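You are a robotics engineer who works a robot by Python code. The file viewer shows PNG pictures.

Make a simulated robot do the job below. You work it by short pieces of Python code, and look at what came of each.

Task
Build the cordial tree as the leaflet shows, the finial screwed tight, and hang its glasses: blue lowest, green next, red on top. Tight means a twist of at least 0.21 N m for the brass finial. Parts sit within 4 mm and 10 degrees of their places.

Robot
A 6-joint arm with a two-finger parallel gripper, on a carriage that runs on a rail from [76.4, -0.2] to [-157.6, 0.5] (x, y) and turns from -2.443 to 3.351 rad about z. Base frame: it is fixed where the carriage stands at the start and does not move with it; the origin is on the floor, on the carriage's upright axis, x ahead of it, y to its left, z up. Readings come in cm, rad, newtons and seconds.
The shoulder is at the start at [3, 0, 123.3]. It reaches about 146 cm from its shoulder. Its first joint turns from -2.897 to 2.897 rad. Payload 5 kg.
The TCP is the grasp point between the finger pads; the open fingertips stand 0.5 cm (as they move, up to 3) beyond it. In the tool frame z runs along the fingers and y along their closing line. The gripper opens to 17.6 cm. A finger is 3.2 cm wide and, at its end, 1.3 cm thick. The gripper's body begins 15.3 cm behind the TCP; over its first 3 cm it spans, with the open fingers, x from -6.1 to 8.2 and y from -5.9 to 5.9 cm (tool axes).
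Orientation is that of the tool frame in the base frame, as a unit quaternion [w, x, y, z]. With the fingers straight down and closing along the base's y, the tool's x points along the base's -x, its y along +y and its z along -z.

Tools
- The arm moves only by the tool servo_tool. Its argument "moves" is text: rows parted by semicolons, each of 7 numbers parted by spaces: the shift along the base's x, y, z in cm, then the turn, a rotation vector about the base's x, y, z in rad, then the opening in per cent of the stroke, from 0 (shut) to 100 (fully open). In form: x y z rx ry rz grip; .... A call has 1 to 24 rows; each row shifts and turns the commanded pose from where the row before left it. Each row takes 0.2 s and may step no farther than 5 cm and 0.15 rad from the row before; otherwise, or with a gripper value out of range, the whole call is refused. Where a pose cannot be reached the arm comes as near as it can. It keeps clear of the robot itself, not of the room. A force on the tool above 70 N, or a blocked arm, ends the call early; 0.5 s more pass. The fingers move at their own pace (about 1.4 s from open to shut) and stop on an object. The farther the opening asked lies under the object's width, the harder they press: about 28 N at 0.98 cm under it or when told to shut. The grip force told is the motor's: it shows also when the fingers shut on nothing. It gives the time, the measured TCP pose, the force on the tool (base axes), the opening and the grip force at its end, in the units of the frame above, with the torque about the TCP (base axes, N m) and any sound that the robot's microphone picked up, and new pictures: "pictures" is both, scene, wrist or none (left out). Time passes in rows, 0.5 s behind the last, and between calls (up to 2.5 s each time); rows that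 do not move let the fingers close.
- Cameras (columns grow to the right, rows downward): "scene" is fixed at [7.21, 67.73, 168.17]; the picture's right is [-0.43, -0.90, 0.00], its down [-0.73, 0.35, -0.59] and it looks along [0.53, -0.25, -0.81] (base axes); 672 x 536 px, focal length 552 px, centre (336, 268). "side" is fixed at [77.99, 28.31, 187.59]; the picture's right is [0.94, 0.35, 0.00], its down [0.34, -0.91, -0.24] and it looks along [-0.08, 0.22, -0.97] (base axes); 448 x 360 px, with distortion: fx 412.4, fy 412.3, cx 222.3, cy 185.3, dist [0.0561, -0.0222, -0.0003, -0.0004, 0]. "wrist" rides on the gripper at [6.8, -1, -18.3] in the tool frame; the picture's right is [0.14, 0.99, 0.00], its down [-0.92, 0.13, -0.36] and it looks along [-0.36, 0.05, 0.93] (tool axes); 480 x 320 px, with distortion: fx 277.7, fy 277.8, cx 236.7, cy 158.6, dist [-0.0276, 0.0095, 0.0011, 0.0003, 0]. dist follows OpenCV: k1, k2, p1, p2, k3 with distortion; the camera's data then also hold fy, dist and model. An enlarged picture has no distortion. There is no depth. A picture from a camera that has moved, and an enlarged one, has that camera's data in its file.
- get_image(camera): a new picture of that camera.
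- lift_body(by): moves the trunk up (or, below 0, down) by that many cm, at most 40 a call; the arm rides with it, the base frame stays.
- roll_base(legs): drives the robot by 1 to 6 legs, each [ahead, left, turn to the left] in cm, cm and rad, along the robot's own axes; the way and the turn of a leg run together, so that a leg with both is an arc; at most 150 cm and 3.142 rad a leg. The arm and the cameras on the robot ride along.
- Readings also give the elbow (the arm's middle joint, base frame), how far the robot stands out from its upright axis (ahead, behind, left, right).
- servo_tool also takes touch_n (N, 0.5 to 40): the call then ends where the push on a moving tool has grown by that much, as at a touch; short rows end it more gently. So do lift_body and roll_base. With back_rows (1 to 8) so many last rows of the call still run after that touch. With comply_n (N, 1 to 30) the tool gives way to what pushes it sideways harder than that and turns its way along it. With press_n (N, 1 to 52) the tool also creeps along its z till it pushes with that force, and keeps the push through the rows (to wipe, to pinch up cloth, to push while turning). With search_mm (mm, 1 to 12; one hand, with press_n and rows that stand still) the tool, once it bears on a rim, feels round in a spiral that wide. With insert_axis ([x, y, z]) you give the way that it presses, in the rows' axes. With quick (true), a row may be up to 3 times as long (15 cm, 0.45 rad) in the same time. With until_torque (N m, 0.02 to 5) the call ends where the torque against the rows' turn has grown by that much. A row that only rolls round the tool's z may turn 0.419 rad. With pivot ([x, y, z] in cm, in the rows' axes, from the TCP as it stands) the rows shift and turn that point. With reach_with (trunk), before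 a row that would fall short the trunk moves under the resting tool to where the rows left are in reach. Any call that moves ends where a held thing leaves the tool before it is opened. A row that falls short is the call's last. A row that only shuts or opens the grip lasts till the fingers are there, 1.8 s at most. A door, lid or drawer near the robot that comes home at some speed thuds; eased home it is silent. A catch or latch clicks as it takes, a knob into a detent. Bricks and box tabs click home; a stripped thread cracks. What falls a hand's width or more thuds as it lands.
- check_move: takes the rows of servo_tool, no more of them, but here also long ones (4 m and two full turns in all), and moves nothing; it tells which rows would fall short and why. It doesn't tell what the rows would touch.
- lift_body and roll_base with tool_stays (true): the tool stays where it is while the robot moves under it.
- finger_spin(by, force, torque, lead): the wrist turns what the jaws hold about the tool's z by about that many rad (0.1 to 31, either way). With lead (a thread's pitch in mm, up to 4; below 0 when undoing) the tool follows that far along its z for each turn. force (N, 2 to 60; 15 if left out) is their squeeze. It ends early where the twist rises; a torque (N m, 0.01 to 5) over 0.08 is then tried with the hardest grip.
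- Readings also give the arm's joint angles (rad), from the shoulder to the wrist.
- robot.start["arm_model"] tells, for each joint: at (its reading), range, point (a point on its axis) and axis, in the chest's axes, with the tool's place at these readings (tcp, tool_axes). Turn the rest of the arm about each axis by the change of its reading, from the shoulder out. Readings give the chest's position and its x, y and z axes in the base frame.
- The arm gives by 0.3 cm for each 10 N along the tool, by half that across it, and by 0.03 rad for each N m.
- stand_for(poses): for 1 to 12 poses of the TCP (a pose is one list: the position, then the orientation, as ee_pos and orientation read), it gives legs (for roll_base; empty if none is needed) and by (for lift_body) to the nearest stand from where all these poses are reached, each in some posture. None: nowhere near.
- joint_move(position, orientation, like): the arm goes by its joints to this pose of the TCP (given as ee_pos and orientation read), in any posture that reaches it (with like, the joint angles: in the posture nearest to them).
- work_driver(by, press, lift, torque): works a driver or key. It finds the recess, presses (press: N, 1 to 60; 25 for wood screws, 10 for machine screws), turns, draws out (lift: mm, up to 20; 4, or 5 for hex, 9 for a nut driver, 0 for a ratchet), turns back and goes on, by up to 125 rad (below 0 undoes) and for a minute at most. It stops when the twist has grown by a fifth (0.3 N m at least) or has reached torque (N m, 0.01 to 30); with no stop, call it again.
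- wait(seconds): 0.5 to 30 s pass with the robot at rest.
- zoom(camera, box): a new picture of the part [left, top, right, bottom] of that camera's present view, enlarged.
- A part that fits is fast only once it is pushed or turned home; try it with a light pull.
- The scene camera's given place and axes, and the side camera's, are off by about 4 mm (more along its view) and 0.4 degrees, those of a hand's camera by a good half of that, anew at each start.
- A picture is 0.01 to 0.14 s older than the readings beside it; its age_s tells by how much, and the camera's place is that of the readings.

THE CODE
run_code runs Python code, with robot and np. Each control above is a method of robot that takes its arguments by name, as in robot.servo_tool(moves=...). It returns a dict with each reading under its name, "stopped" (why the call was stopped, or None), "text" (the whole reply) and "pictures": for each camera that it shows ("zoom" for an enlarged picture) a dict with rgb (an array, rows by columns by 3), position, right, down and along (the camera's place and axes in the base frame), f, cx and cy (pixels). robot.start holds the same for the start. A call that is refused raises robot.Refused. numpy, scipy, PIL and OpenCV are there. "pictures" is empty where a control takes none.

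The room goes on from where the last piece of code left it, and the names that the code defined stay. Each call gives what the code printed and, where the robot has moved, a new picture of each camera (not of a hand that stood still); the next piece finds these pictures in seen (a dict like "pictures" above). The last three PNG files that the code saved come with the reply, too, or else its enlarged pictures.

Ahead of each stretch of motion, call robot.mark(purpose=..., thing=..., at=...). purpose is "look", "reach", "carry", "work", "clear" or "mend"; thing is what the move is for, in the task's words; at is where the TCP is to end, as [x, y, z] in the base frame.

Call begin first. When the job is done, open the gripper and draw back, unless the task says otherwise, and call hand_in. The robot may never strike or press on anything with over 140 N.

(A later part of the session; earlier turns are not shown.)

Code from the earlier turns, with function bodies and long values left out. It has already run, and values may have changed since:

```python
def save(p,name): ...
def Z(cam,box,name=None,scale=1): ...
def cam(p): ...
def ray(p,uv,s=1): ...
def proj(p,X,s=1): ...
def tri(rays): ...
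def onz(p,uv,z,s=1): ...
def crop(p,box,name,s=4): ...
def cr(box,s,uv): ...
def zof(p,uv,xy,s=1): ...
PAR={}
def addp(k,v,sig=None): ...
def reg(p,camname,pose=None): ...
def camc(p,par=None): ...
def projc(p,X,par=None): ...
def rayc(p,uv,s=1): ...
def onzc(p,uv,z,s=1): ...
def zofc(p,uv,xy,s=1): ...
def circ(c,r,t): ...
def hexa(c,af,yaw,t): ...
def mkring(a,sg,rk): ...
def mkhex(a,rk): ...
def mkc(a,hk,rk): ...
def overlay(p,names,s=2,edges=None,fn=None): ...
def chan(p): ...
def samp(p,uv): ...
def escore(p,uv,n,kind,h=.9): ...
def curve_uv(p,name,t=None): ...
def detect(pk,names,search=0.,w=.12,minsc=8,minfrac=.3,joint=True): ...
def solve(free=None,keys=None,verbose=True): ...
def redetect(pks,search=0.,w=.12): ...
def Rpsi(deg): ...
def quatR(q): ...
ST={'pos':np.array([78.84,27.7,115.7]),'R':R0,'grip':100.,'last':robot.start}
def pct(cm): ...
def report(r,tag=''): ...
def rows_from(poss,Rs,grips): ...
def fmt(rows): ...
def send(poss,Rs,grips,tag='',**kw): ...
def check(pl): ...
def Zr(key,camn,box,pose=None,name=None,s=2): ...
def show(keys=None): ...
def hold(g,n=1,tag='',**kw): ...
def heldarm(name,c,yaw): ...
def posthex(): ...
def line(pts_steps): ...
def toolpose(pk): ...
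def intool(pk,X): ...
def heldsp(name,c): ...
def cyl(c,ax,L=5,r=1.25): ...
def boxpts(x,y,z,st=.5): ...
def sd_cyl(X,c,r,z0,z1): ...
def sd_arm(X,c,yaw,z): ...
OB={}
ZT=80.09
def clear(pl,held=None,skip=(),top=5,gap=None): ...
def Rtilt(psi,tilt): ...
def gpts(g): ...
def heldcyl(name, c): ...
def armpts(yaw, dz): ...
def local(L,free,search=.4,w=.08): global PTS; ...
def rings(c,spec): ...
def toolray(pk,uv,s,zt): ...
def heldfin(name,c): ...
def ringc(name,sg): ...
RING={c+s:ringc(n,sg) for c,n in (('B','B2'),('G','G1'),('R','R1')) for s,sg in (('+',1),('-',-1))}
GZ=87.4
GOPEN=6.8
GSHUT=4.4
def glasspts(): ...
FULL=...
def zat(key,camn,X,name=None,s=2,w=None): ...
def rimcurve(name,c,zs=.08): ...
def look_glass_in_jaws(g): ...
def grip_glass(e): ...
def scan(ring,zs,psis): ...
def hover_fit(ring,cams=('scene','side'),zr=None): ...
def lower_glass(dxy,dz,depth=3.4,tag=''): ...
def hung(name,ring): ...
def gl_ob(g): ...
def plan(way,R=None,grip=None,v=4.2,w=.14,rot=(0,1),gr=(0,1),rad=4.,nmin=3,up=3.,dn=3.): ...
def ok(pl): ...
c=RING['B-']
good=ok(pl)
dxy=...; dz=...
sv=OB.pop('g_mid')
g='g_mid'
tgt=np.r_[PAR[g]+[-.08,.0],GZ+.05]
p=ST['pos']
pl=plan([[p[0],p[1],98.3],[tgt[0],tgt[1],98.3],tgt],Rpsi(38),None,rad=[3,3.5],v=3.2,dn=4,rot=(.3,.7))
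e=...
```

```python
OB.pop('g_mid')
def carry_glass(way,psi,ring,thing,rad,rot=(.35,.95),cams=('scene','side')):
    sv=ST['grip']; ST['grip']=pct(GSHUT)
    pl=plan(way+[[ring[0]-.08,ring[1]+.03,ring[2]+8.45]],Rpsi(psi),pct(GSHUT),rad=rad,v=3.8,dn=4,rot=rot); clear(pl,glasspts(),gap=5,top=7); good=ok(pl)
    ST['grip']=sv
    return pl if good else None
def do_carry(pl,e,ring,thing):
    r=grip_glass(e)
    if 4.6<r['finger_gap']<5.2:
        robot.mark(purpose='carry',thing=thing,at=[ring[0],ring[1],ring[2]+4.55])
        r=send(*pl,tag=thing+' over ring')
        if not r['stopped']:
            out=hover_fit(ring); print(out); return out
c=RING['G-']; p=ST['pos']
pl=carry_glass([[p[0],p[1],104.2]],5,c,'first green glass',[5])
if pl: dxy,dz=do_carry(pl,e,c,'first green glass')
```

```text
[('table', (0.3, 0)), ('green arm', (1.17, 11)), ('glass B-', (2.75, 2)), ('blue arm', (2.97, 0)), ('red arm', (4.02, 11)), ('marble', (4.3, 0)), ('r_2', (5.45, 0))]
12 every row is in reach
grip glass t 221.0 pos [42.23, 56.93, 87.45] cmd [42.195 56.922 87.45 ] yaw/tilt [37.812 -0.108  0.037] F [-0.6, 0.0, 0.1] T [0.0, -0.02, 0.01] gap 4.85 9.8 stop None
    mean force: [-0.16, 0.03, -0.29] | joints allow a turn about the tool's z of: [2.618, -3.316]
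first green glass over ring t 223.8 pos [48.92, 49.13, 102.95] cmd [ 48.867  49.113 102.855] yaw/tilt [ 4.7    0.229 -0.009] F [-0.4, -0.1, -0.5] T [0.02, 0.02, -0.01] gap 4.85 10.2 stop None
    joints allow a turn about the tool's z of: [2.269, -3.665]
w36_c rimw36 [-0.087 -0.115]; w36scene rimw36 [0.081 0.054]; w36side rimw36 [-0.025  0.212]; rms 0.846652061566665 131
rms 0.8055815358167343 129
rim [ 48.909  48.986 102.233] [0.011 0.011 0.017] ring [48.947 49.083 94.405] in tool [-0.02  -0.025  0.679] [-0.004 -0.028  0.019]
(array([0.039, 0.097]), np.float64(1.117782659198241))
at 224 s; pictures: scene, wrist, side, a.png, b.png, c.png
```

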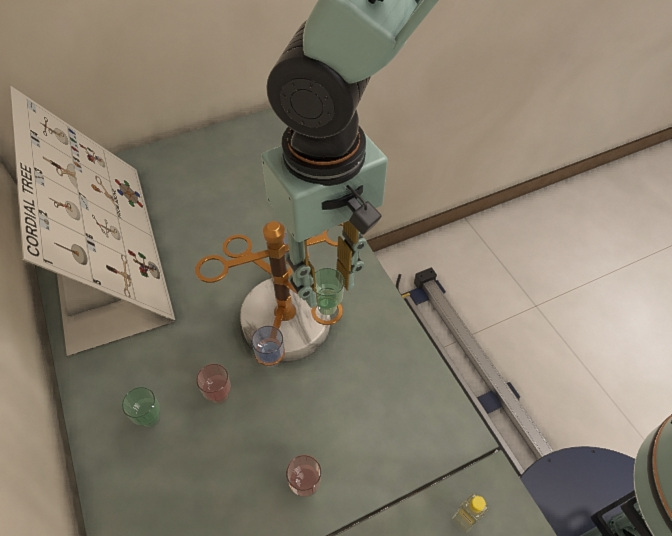

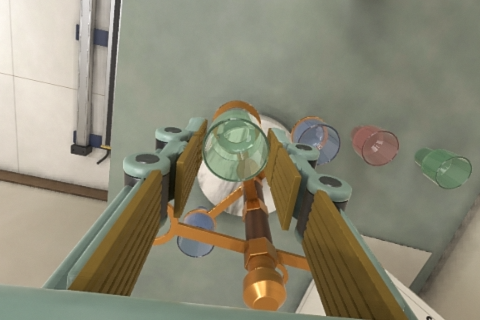

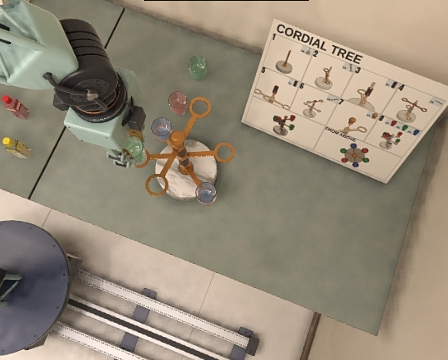

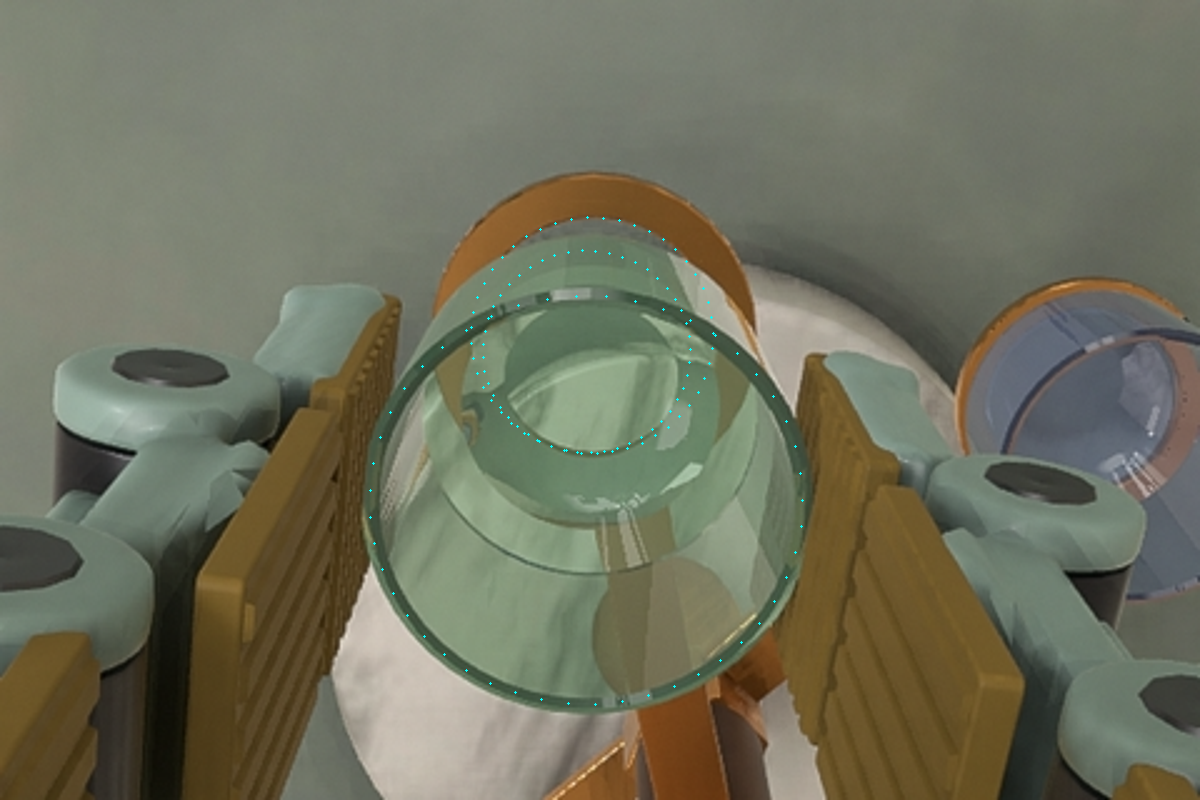

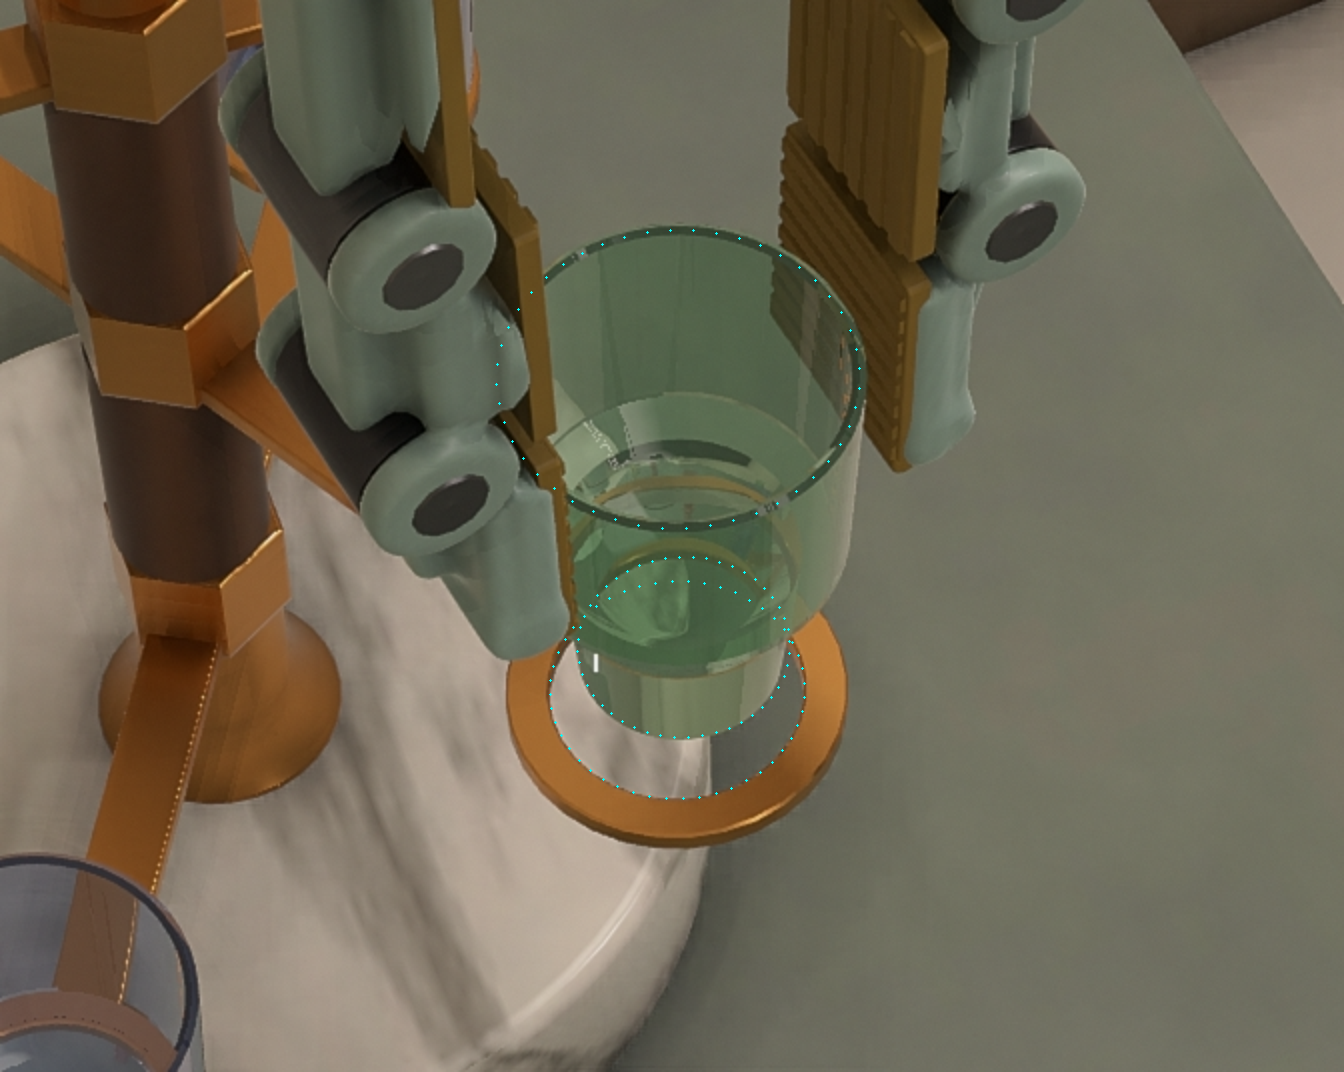

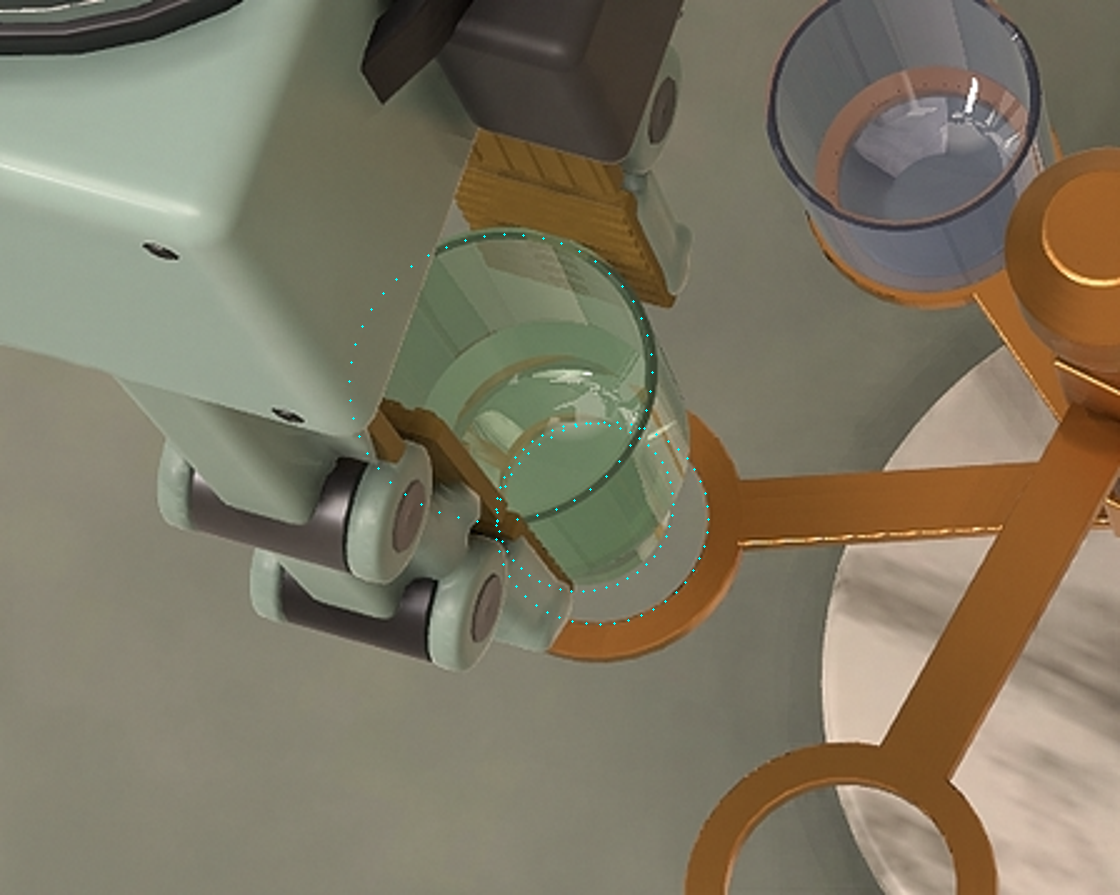

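```python
r=lower_glass(dxy,dz,tag='g_mid in ring')
hung('glass G-',RING['G-'])
print([onzc(FULL['scene'],uv,ZT) for uv in [(46,310),(62,410),(86,530),(67,354)]],[onzc(FULL['side'],uv,ZT) for uv in [(130,8),(240,45)]])
OB['wall']=lambda X:91.5-X[:,1]
g='g_far'; tgt=np.r_[PAR[g]+[-.08,-.03],GZ+.05]
p=ST['pos']; sv=ST['grip']; ST['grip']=pct(GOPEN)
pl=plan([[p[0],p[1],105],[49,60,104],[tgt[0],tgt[1],97],tgt],None,None,rad=[3,5,5],v=4.0,dn=5); clear(pl,top=7); ok(pl); ST['grip']=sv
```

```text
g_mid in ring t 227.0 pos [48.97, 49.18, 99.08] cmd [48.97 49.18 99.08] yaw/tilt [ 4.7    0.115 -0.005] F [-0.1, 0.1, 0.4] T [-0.04, 0.05, 0.02] gap 4.85 10.6 stop stopped in row 14: the force on the tool changed by as much as was asked; the commanded pose now lies on the row's line, as far along as the tool got
    joints allow a turn about the tool's z of: [2.269, -3.665] | stopped in row 14: the force on the tool changed by as much as was asked; the commanded pose now lies on the row's line, as far along as the tool got
foot below ring top 2.7522173408017636
[array([79.652, 92.676, 80.09 ]), array([58.428, 93.237, 80.09 ]), array([38.15 , 93.132, 80.09 ]), array([68.634, 90.717, 80.09 ])] [array([23.168, 94.239, 80.09 ]), array([58.21 , 94.227, 80.09 ])]
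[('g_far', (0.78, 13)), ('glass G-', (0.78, 1)), ('green arm', (2.27, 0)), ('red arm', (3.09, 0)), ('r_mid', (3.18, 15)), ('table', (4.46, 15)), ('wall', (4.6, 12))]
16 every row is in reach
at 227 s; pictures: scene, wrist, side
```

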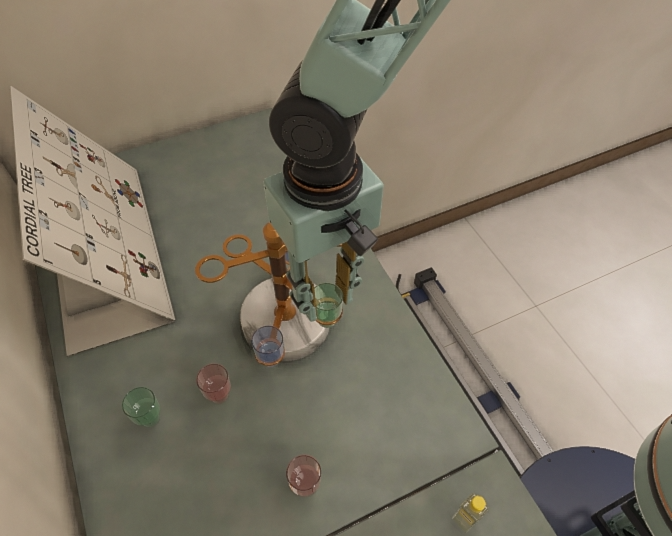

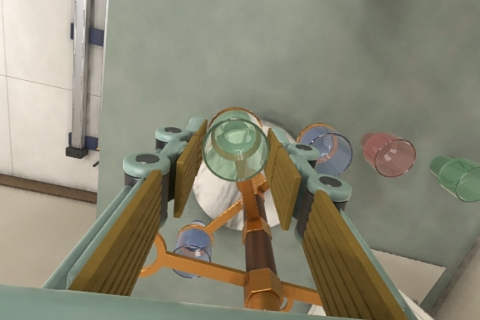

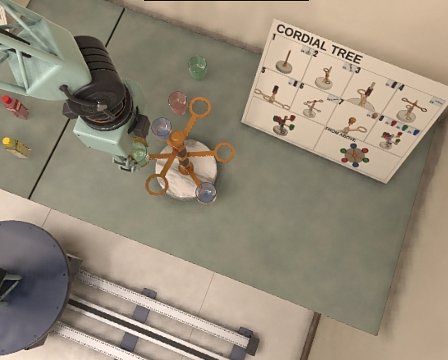

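```python
robot.mark(purpose='clear',thing='first green glass',at=list(ST['pos']+[0,0,6]))
r=hold(pct(GOPEN),tag='open')
pl=plan([[p[0],p[1],105.8],[49,60,104.5],[tgt[0],tgt[1],97.5],tgt],None,None,rad=[3,5,5],v=4.0,dn=5); clear(pl,top=5)
if ok(pl):
    robot.mark(purpose='reach',thing='second green glass',at=list(tgt))
    r=send(*pl,tag='at g_far')
    e=look_glass_in_jaws(g); zat('tmp','side',RING['G-']+[0,0,2],'b.png',2.5)
    OB.pop('g_far')
    c=RING['G+']; p=ST['pos']
    pl=carry_glass([[p[0],p[1],94],[60,75,102],[70.5,67,104]],5,c,'second green glass',[5,5,5])
```

```text
open t 227.7 pos [48.97, 49.19, 99.08] cmd [48.906 49.21  99.08 ] yaw/tilt [ 4.929 -0.005 -0.114] F [0.7, 0.4, 0.4] T [-0.01, 0.01, 0.02] gap 6.82 0.1 stop None
    mean force: [-0.3, -0.19, -0.09] | joints allow a turn about the tool's z of: [2.269, -3.665]
[('g_far', (0.78, 13)), ('glass G-', (0.78, 1)), ('green arm', (2.28, 0)), ('red arm', (3.09, 0)), ('r_mid', (3.18, 15))]
16 every row is in reach
at g_far t 231.3 pos [50.78, 80.35, 87.28] cmd [50.669 80.388 87.45 ] yaw/tilt [ 4.815 -0.005 -0.115] F [0.0, 0.6, -0.3] T [0.02, 0.01, 0.01] gap 6.82 0.0 stop None
    joints allow a turn about the tool's z of: [1.92, -3.84]
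w37_c rimw37 [-0.03 -0.09]; rms 0.6802491568193239 51
rms 0.6168939379000964 50
glass in tool [0.034 0.096 0.543]
[('table', (0.36, 0)), ('green arm', (1.18, 14)), ('red arm', (3.17, 7)), ('r_mid', (4.13, 0)), ('wall', (4.6, 0)), ('finial', (5.7, 14)), ('stack', (6.03, 14))]
15 every row is in reach
at 231 s; pictures: scene, wrist, side, a.png, b.png
```

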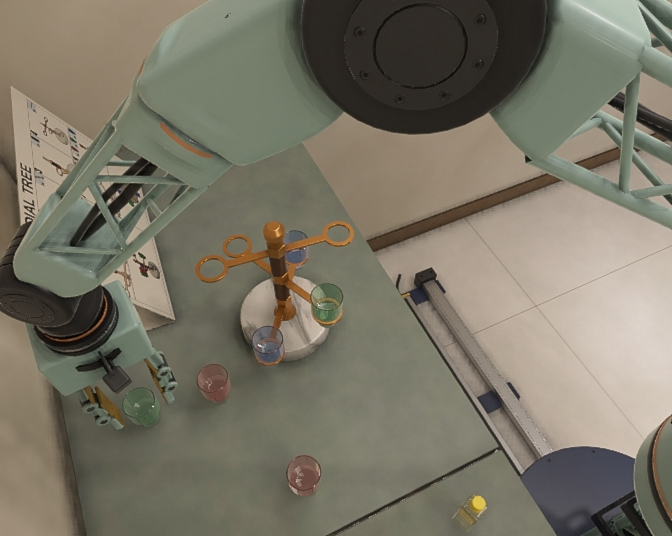

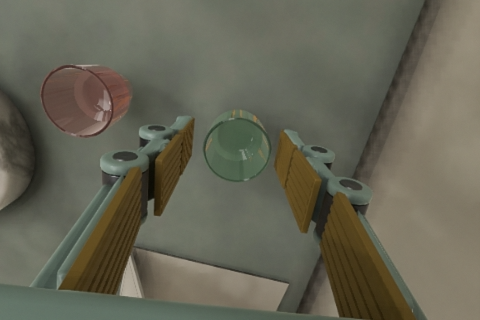

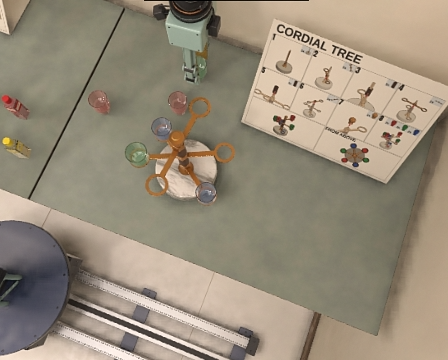

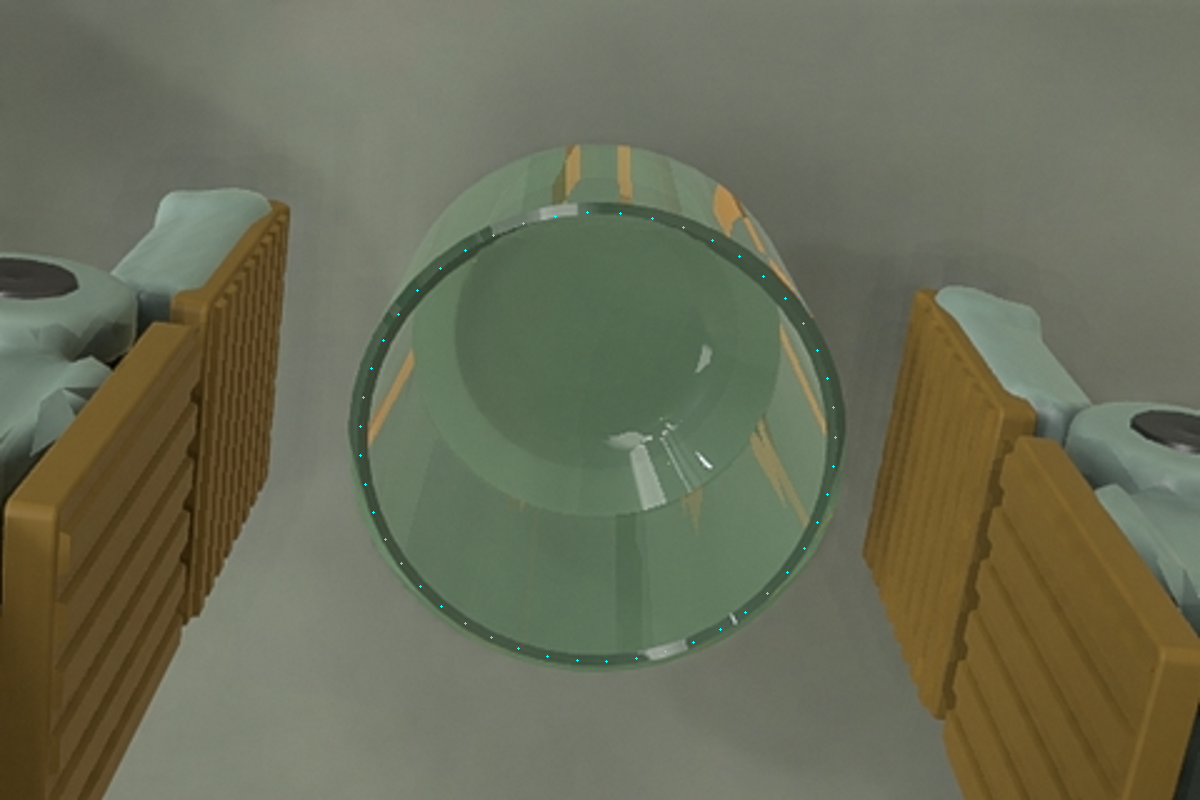

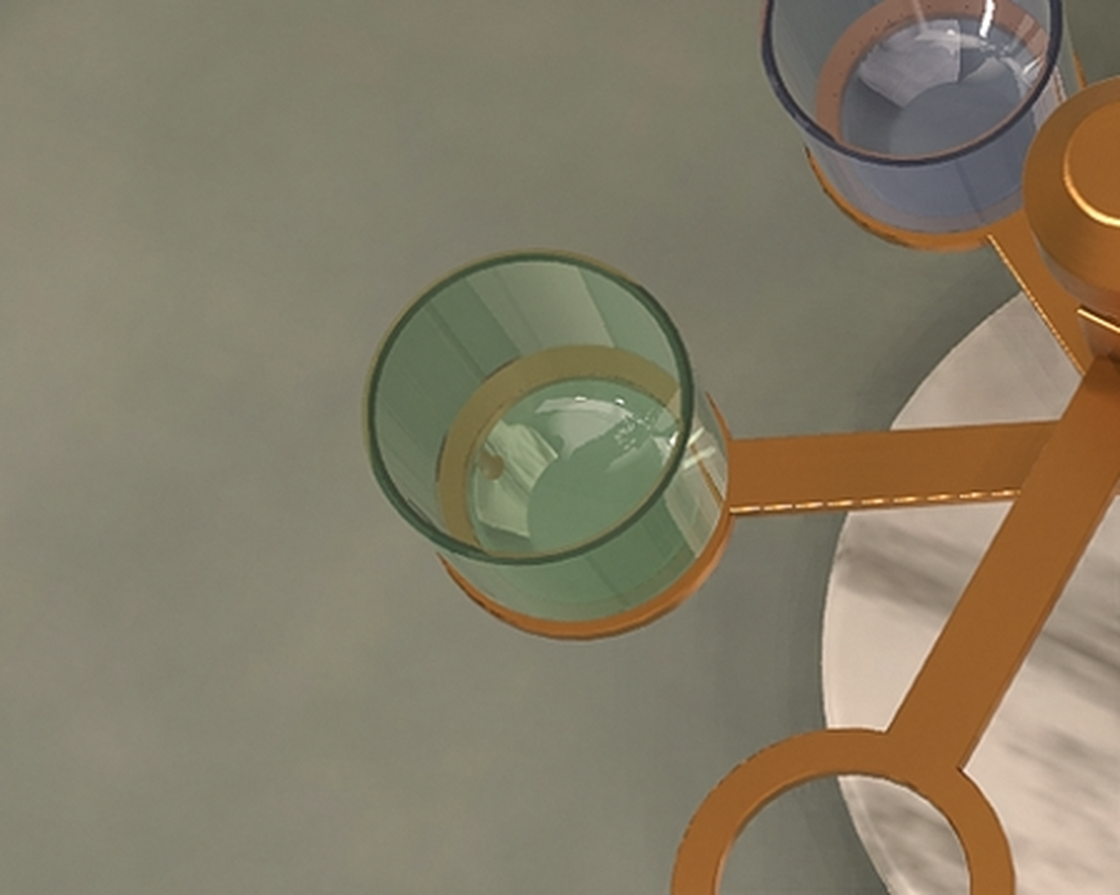

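```python
dxy,dz=do_carry(pl,e,c,'second green glass')
```

```text
grip glass t 232.0 pos [50.78, 80.35, 87.32] cmd [50.669 80.388 87.45 ] yaw/tilt [ 4.815  0.    -0.   ] F [-0.1, 0.1, -0.3] T [-0.02, -0.01, -0.02] gap 4.82 9.7 stop None
    mean force: [-0.02, 0.18, 0.34] | joints allow a turn about the tool's z of: [1.92, -3.84]
second green glass over ring t 235.5 pos [67.37, 57.18, 102.72] cmd [ 67.076  57.425 102.855] yaw/tilt [ 4.93   0.219 -0.239] F [0.3, 0.4, -1.3] T [0.03, -0.05, -0.02] gap 4.82 9.6 stop None
    joints allow a turn about the tool's z of: [2.269, -3.665]
w38_c rimw38 [ 0.108 -0.086]; w38scene rimw38 [-0.064  0.052]; w38side rimw38 [-0.221 -0.021]; rms 0.9034704116738956 116
rms 0.7687748403429776 110
rim [ 67.248  57.277 102.272] [0.018 0.014 0.023] ring [67.156 57.395 94.405] in tool [ 0.068 -0.004  0.507] [ 0.005 -0.004  0.016]
(array([-0.092,  0.118]), np.float64(1.156596199323289))
at 235 s; pictures: scene, wrist, side, a.png, b.png, c.png
```

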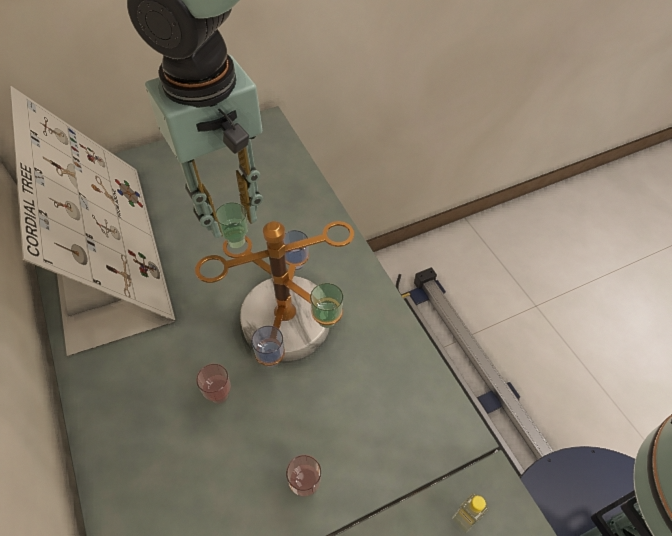

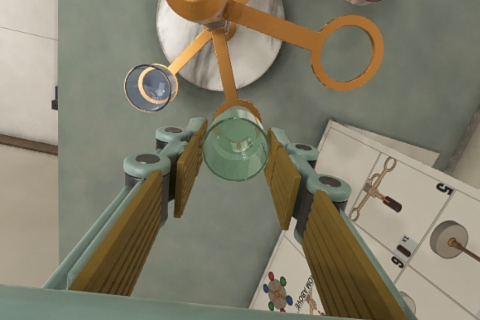

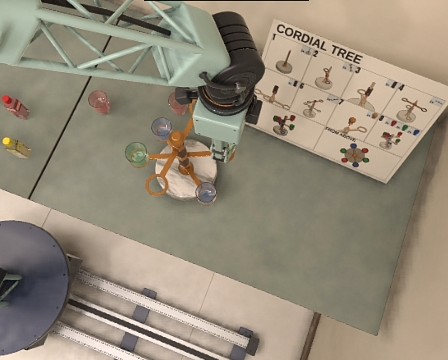

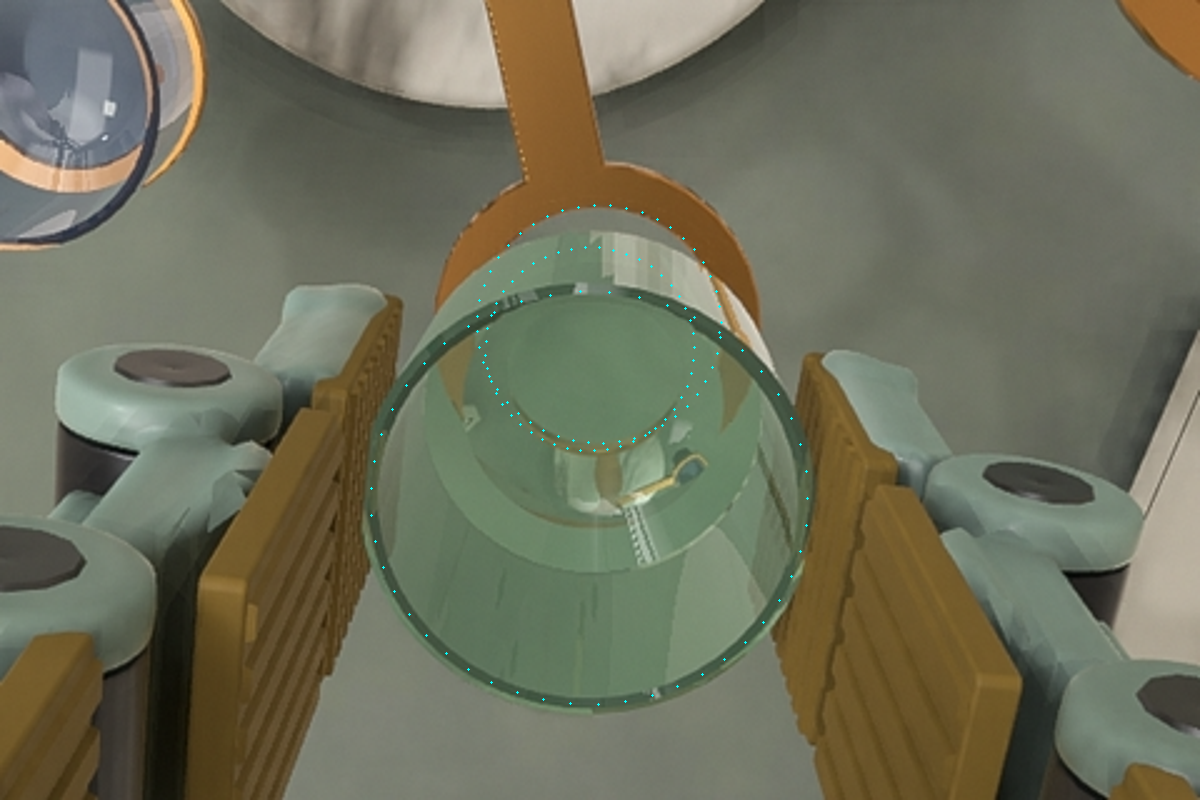

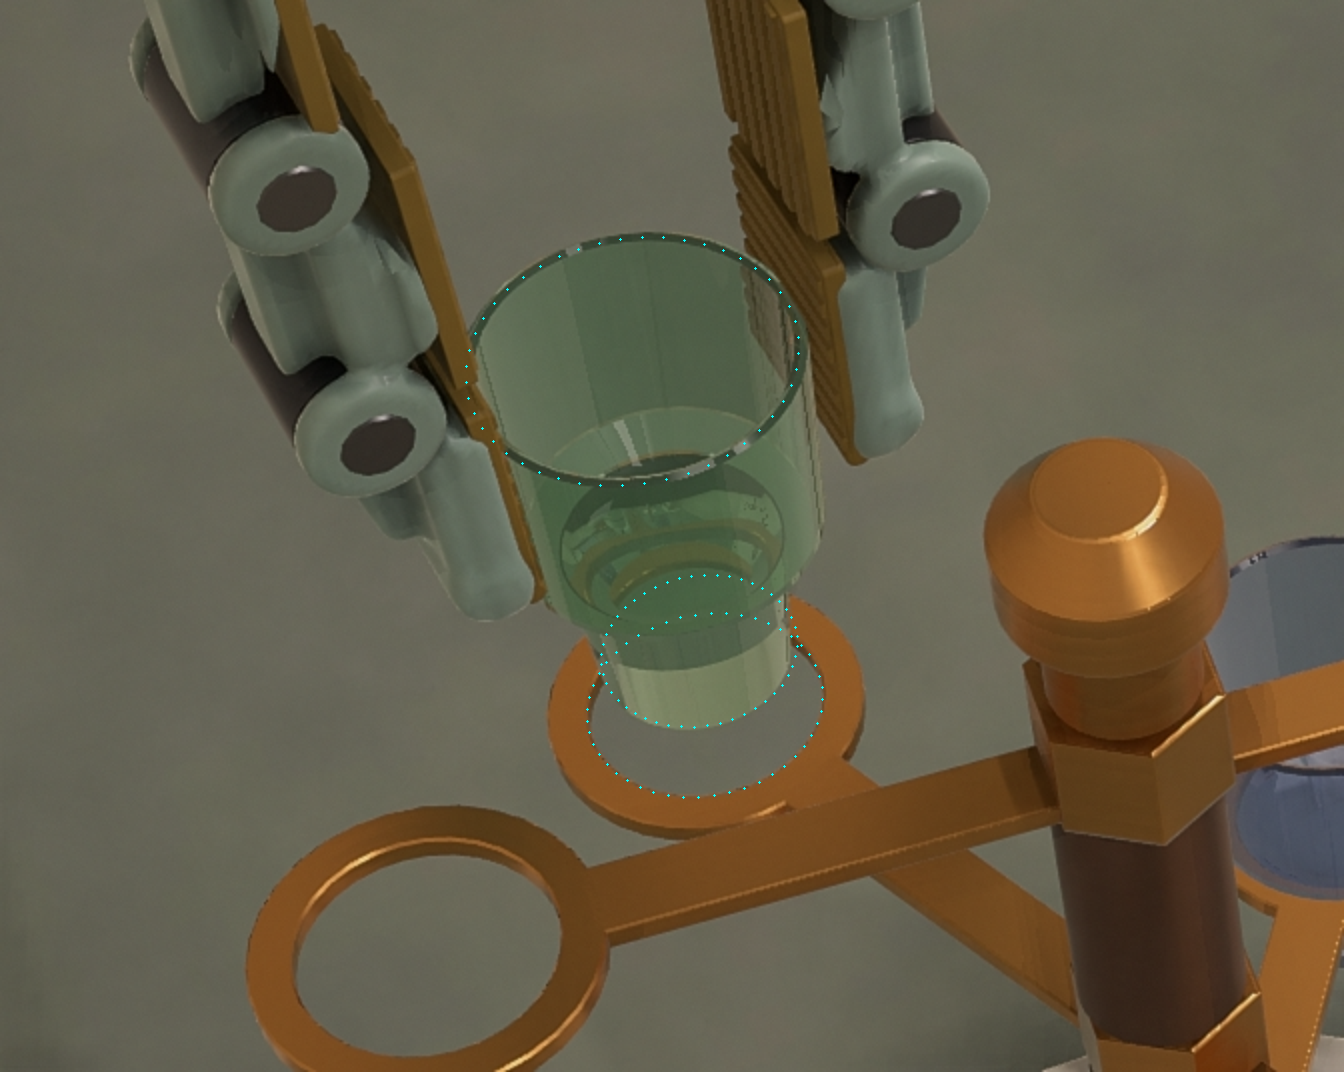

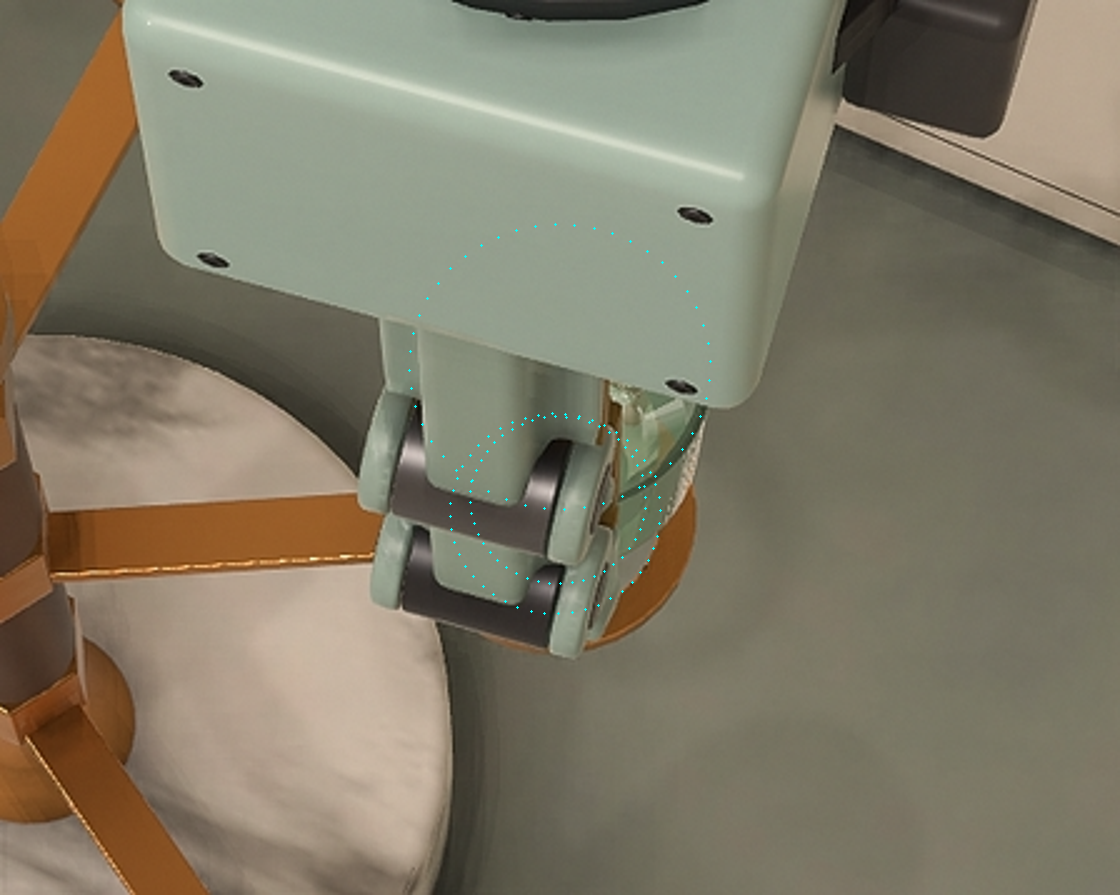

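```python
r=lower_glass(dxy,dz,tag='g_far in ring')
hung('glass G+',RING['G+'])
sv=OB.pop('r_mid'); print('r_mid'); scan(PAR['r_mid'],[87.4,89,91,94,97,100,103],[-60,-45,-30,-15,0,15,30,45,60]); OB['r_mid']=sv
print('R+'); scan(RING['R+'],[106,110],[-45,-30,0,30,45])
```

```text
g_far in ring t 238.8 pos [67.07, 57.46, 98.98] cmd [67.07 57.46 98.98] yaw/tilt [ 4.93   0.105 -0.234] F [0.0, -0.3, -0.9] T [-0.01, 0.01, 0.02] gap 4.82 8.9 stop stopped in row 14: the force on the tool changed by as much as was asked; the commanded pose now lies on the row's line, as far along as the tool got
    joints allow a turn about the tool's z of: [2.269, -3.665] | stopped in row 14: the force on the tool changed by as much as was asked; the commanded pose now lies on the row's line, as far along as the tool got
foot below ring top 2.583403800676706
r_mid
-60 [('red arm', 1.7), ('glass B-', 4.1), ('blue arm', 4.1)]
-45 [('red arm', 2.4), ('glass B-', 2.6), ('blue arm', 2.7)]
-30 [('glass B-', 1.5), ('blue arm', 1.7), ('red arm', 2.7)]
-15 [('glass B-', 1.3), ('blue arm', 1.5), ('red arm', 2.3)]
0 [('red arm', 1.5), ('glass B-', 1.6), ('blue arm', 1.8)]
15 [('glass B-', 1.3), ('red arm', 1.4), ('blue arm', 1.5)]
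30 [('glass B-', 1.4), ('blue arm', 1.6), ('red arm', 1.7)]
45 [('red arm', 2.3), ('glass B-', 2.4), ('blue arm', 2.6)]
60 [('red arm', 2.6), ('glass B-', 3.9), ('blue arm', 4.0)]
R+
-45 [('red arm', 1.8), ('finial', 3.0), ('stack', 4.4)]
-30 [('red arm', 1.7), ('finial', 2.3), ('stack', 3.9)]
0 [('red arm', 1.7), ('finial', 2.5), ('stack', 4.0)]
30 [('red arm', 1.8), ('finial', 2.8), ('stack', 4.2)]
45 [('red arm', 1.9), ('finial', 4.1), ('stack', 5.1)]
at 239 s; pictures: scene, wrist, side
```

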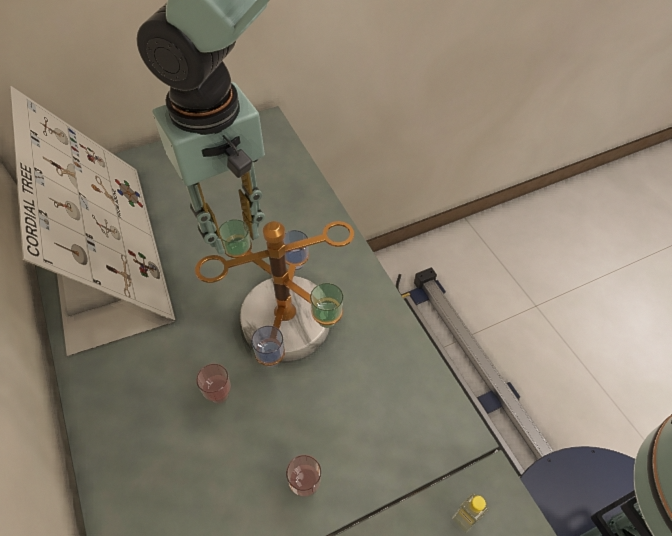

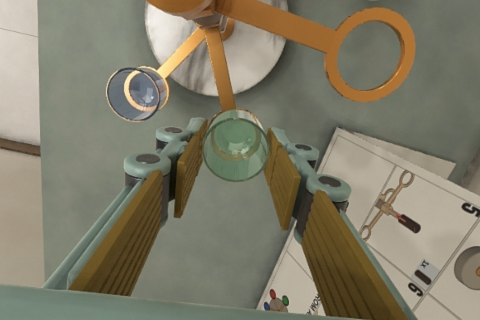

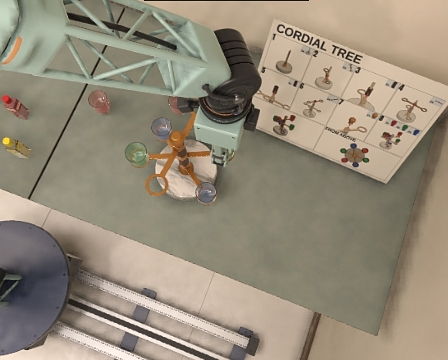

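```python
out=hover_fit(RING['G+'],cams=('scene',)); print(out)
```

```text
w39_c rimw39 [-0.062  0.021]; w39scene rimw39 [-0.021  0.009]; rms 0.6896336102552073 99
rms 0.6801632154531799 96
rim [67.107 57.454 98.388] [0.045 0.017 0.052] ring [67.156 57.395 94.405] in tool [0.041 0.008 0.498] [-0.012  0.042 -0.005]
(array([ 0.05 , -0.059]), np.float64(-2.7269847451347857))
at 239 s; pictures: a.png, b.png
```

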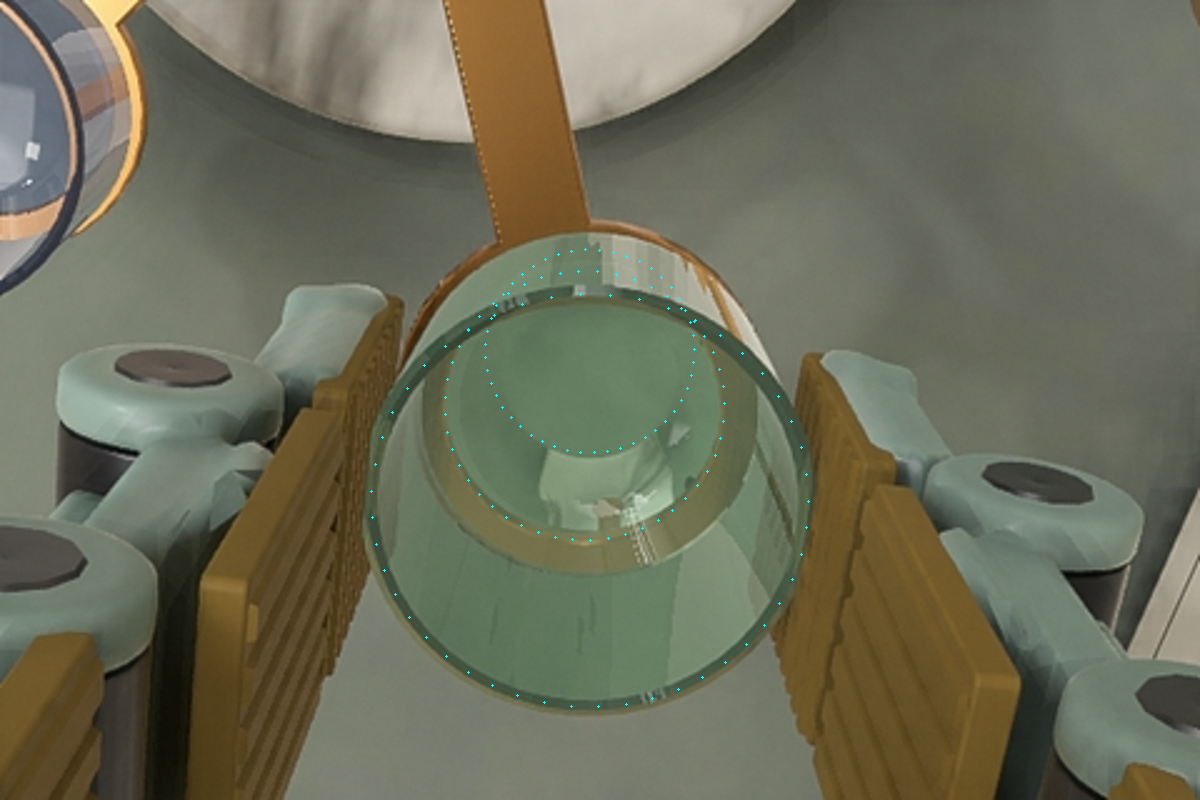

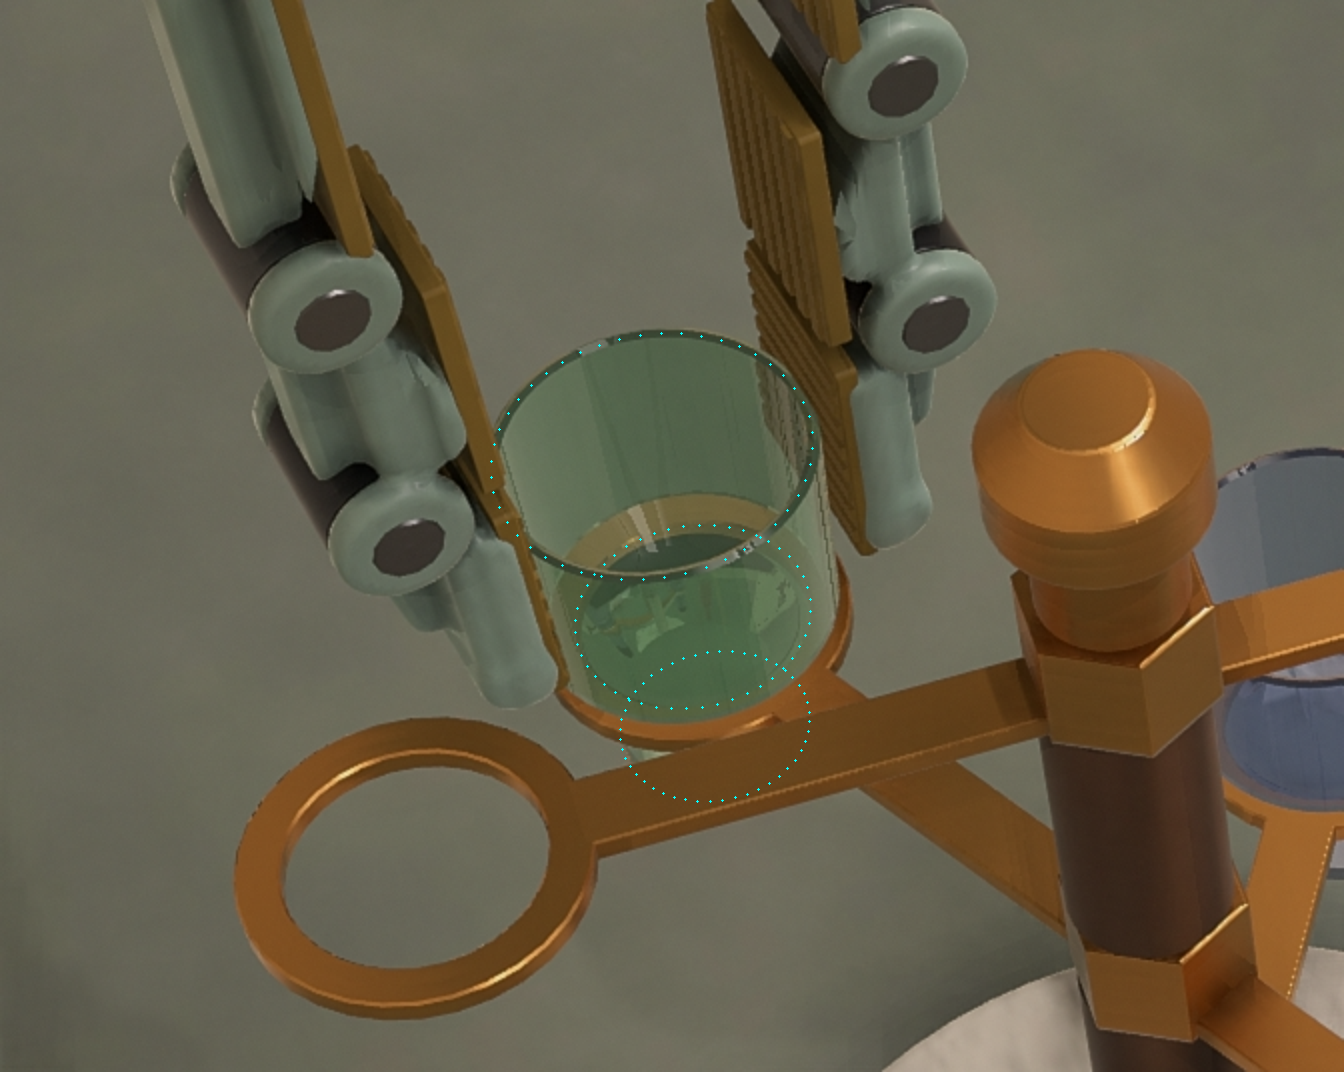

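```python
g='r_mid'; tgt=np.r_[PAR[g]+[-.1,.0],GZ+.1]
robot.mark(purpose='clear',thing='second green glass',at=list(ST['pos']+[0,0,7]))
r=hold(pct(GOPEN),tag='open')
p=ST['pos']
pl=plan([[p[0],p[1],106.6],[62.5,66.5,107.3],[tgt[0],tgt[1],106.5],tgt],Rpsi(55),None,rad=[3,4,5],v=4.0,dn=5,rot=(.12,.7)); clear(pl,top=7)
if ok(pl):
    robot.mark(purpose='reach',thing='first red glass',at=list(tgt))
    r=send(*pl,tag='at r_mid')
    e=look_glass_in_jaws(g); zat('tmp','side',RING['G+']+[0,0,2],'b.png',2.5)
    OB.pop('r_mid')
    c=RING['R+']; p=ST['pos']
    pl=carry_glass([[p[0],p[1],111.8]],55,c,'first red glass',[5])
```

```text
open t 239.4 pos [67.06, 57.49, 98.83] cmd [66.984 57.543 98.98 ] yaw/tilt [ 4.93   0.105 -0.234] F [1.2, 0.2, -0.3] T [0.04, 0.01, 0.01] gap 6.76 0.1 stop None
    mean force: [0.54, -0.33, 0.22] | joints allow a turn about the tool's z of: [2.269, -3.665]
[('glass G+', (0.74, 1)), ('r_mid', (0.82, 16)), ('green arm', (2.16, 0)), ('red arm', (2.27, 8)), ('glass B-', (3.34, 13)), ('blue arm', (3.5, 16)), ('table', (4.51, 16))]
17 every row is in reach
at r_mid t 243.3 pos [49.68, 68.93, 87.25] cmd [49.598 68.911 87.5  ] yaw/tilt [54.77  -0.053 -0.102] F [0.1, -0.6, 0.2] T [0.0, -0.03, 0.01] gap 6.76 0.0 stop None
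    joints allow a turn about the tool's z of: [2.967, -2.967]
w40_c rimw40 [0.06 0.03]; rms 0.7936607583128216 48
rms 0.7847257978522658 48
glass in tool [-0.088  0.034  0.607]
[('table', (0.4, 0)), ('red arm', (1.25, 12)), ('glass B-', (3.41, 1)), ('blue arm', (3.64, 0)), ('finial', (5.6, 12)), ('marble', (5.61, 0)), ('stack', (6.8, 12))]
13 every row is in reach
at 243 s; pictures: scene, wrist, side, a.png, b.png
```

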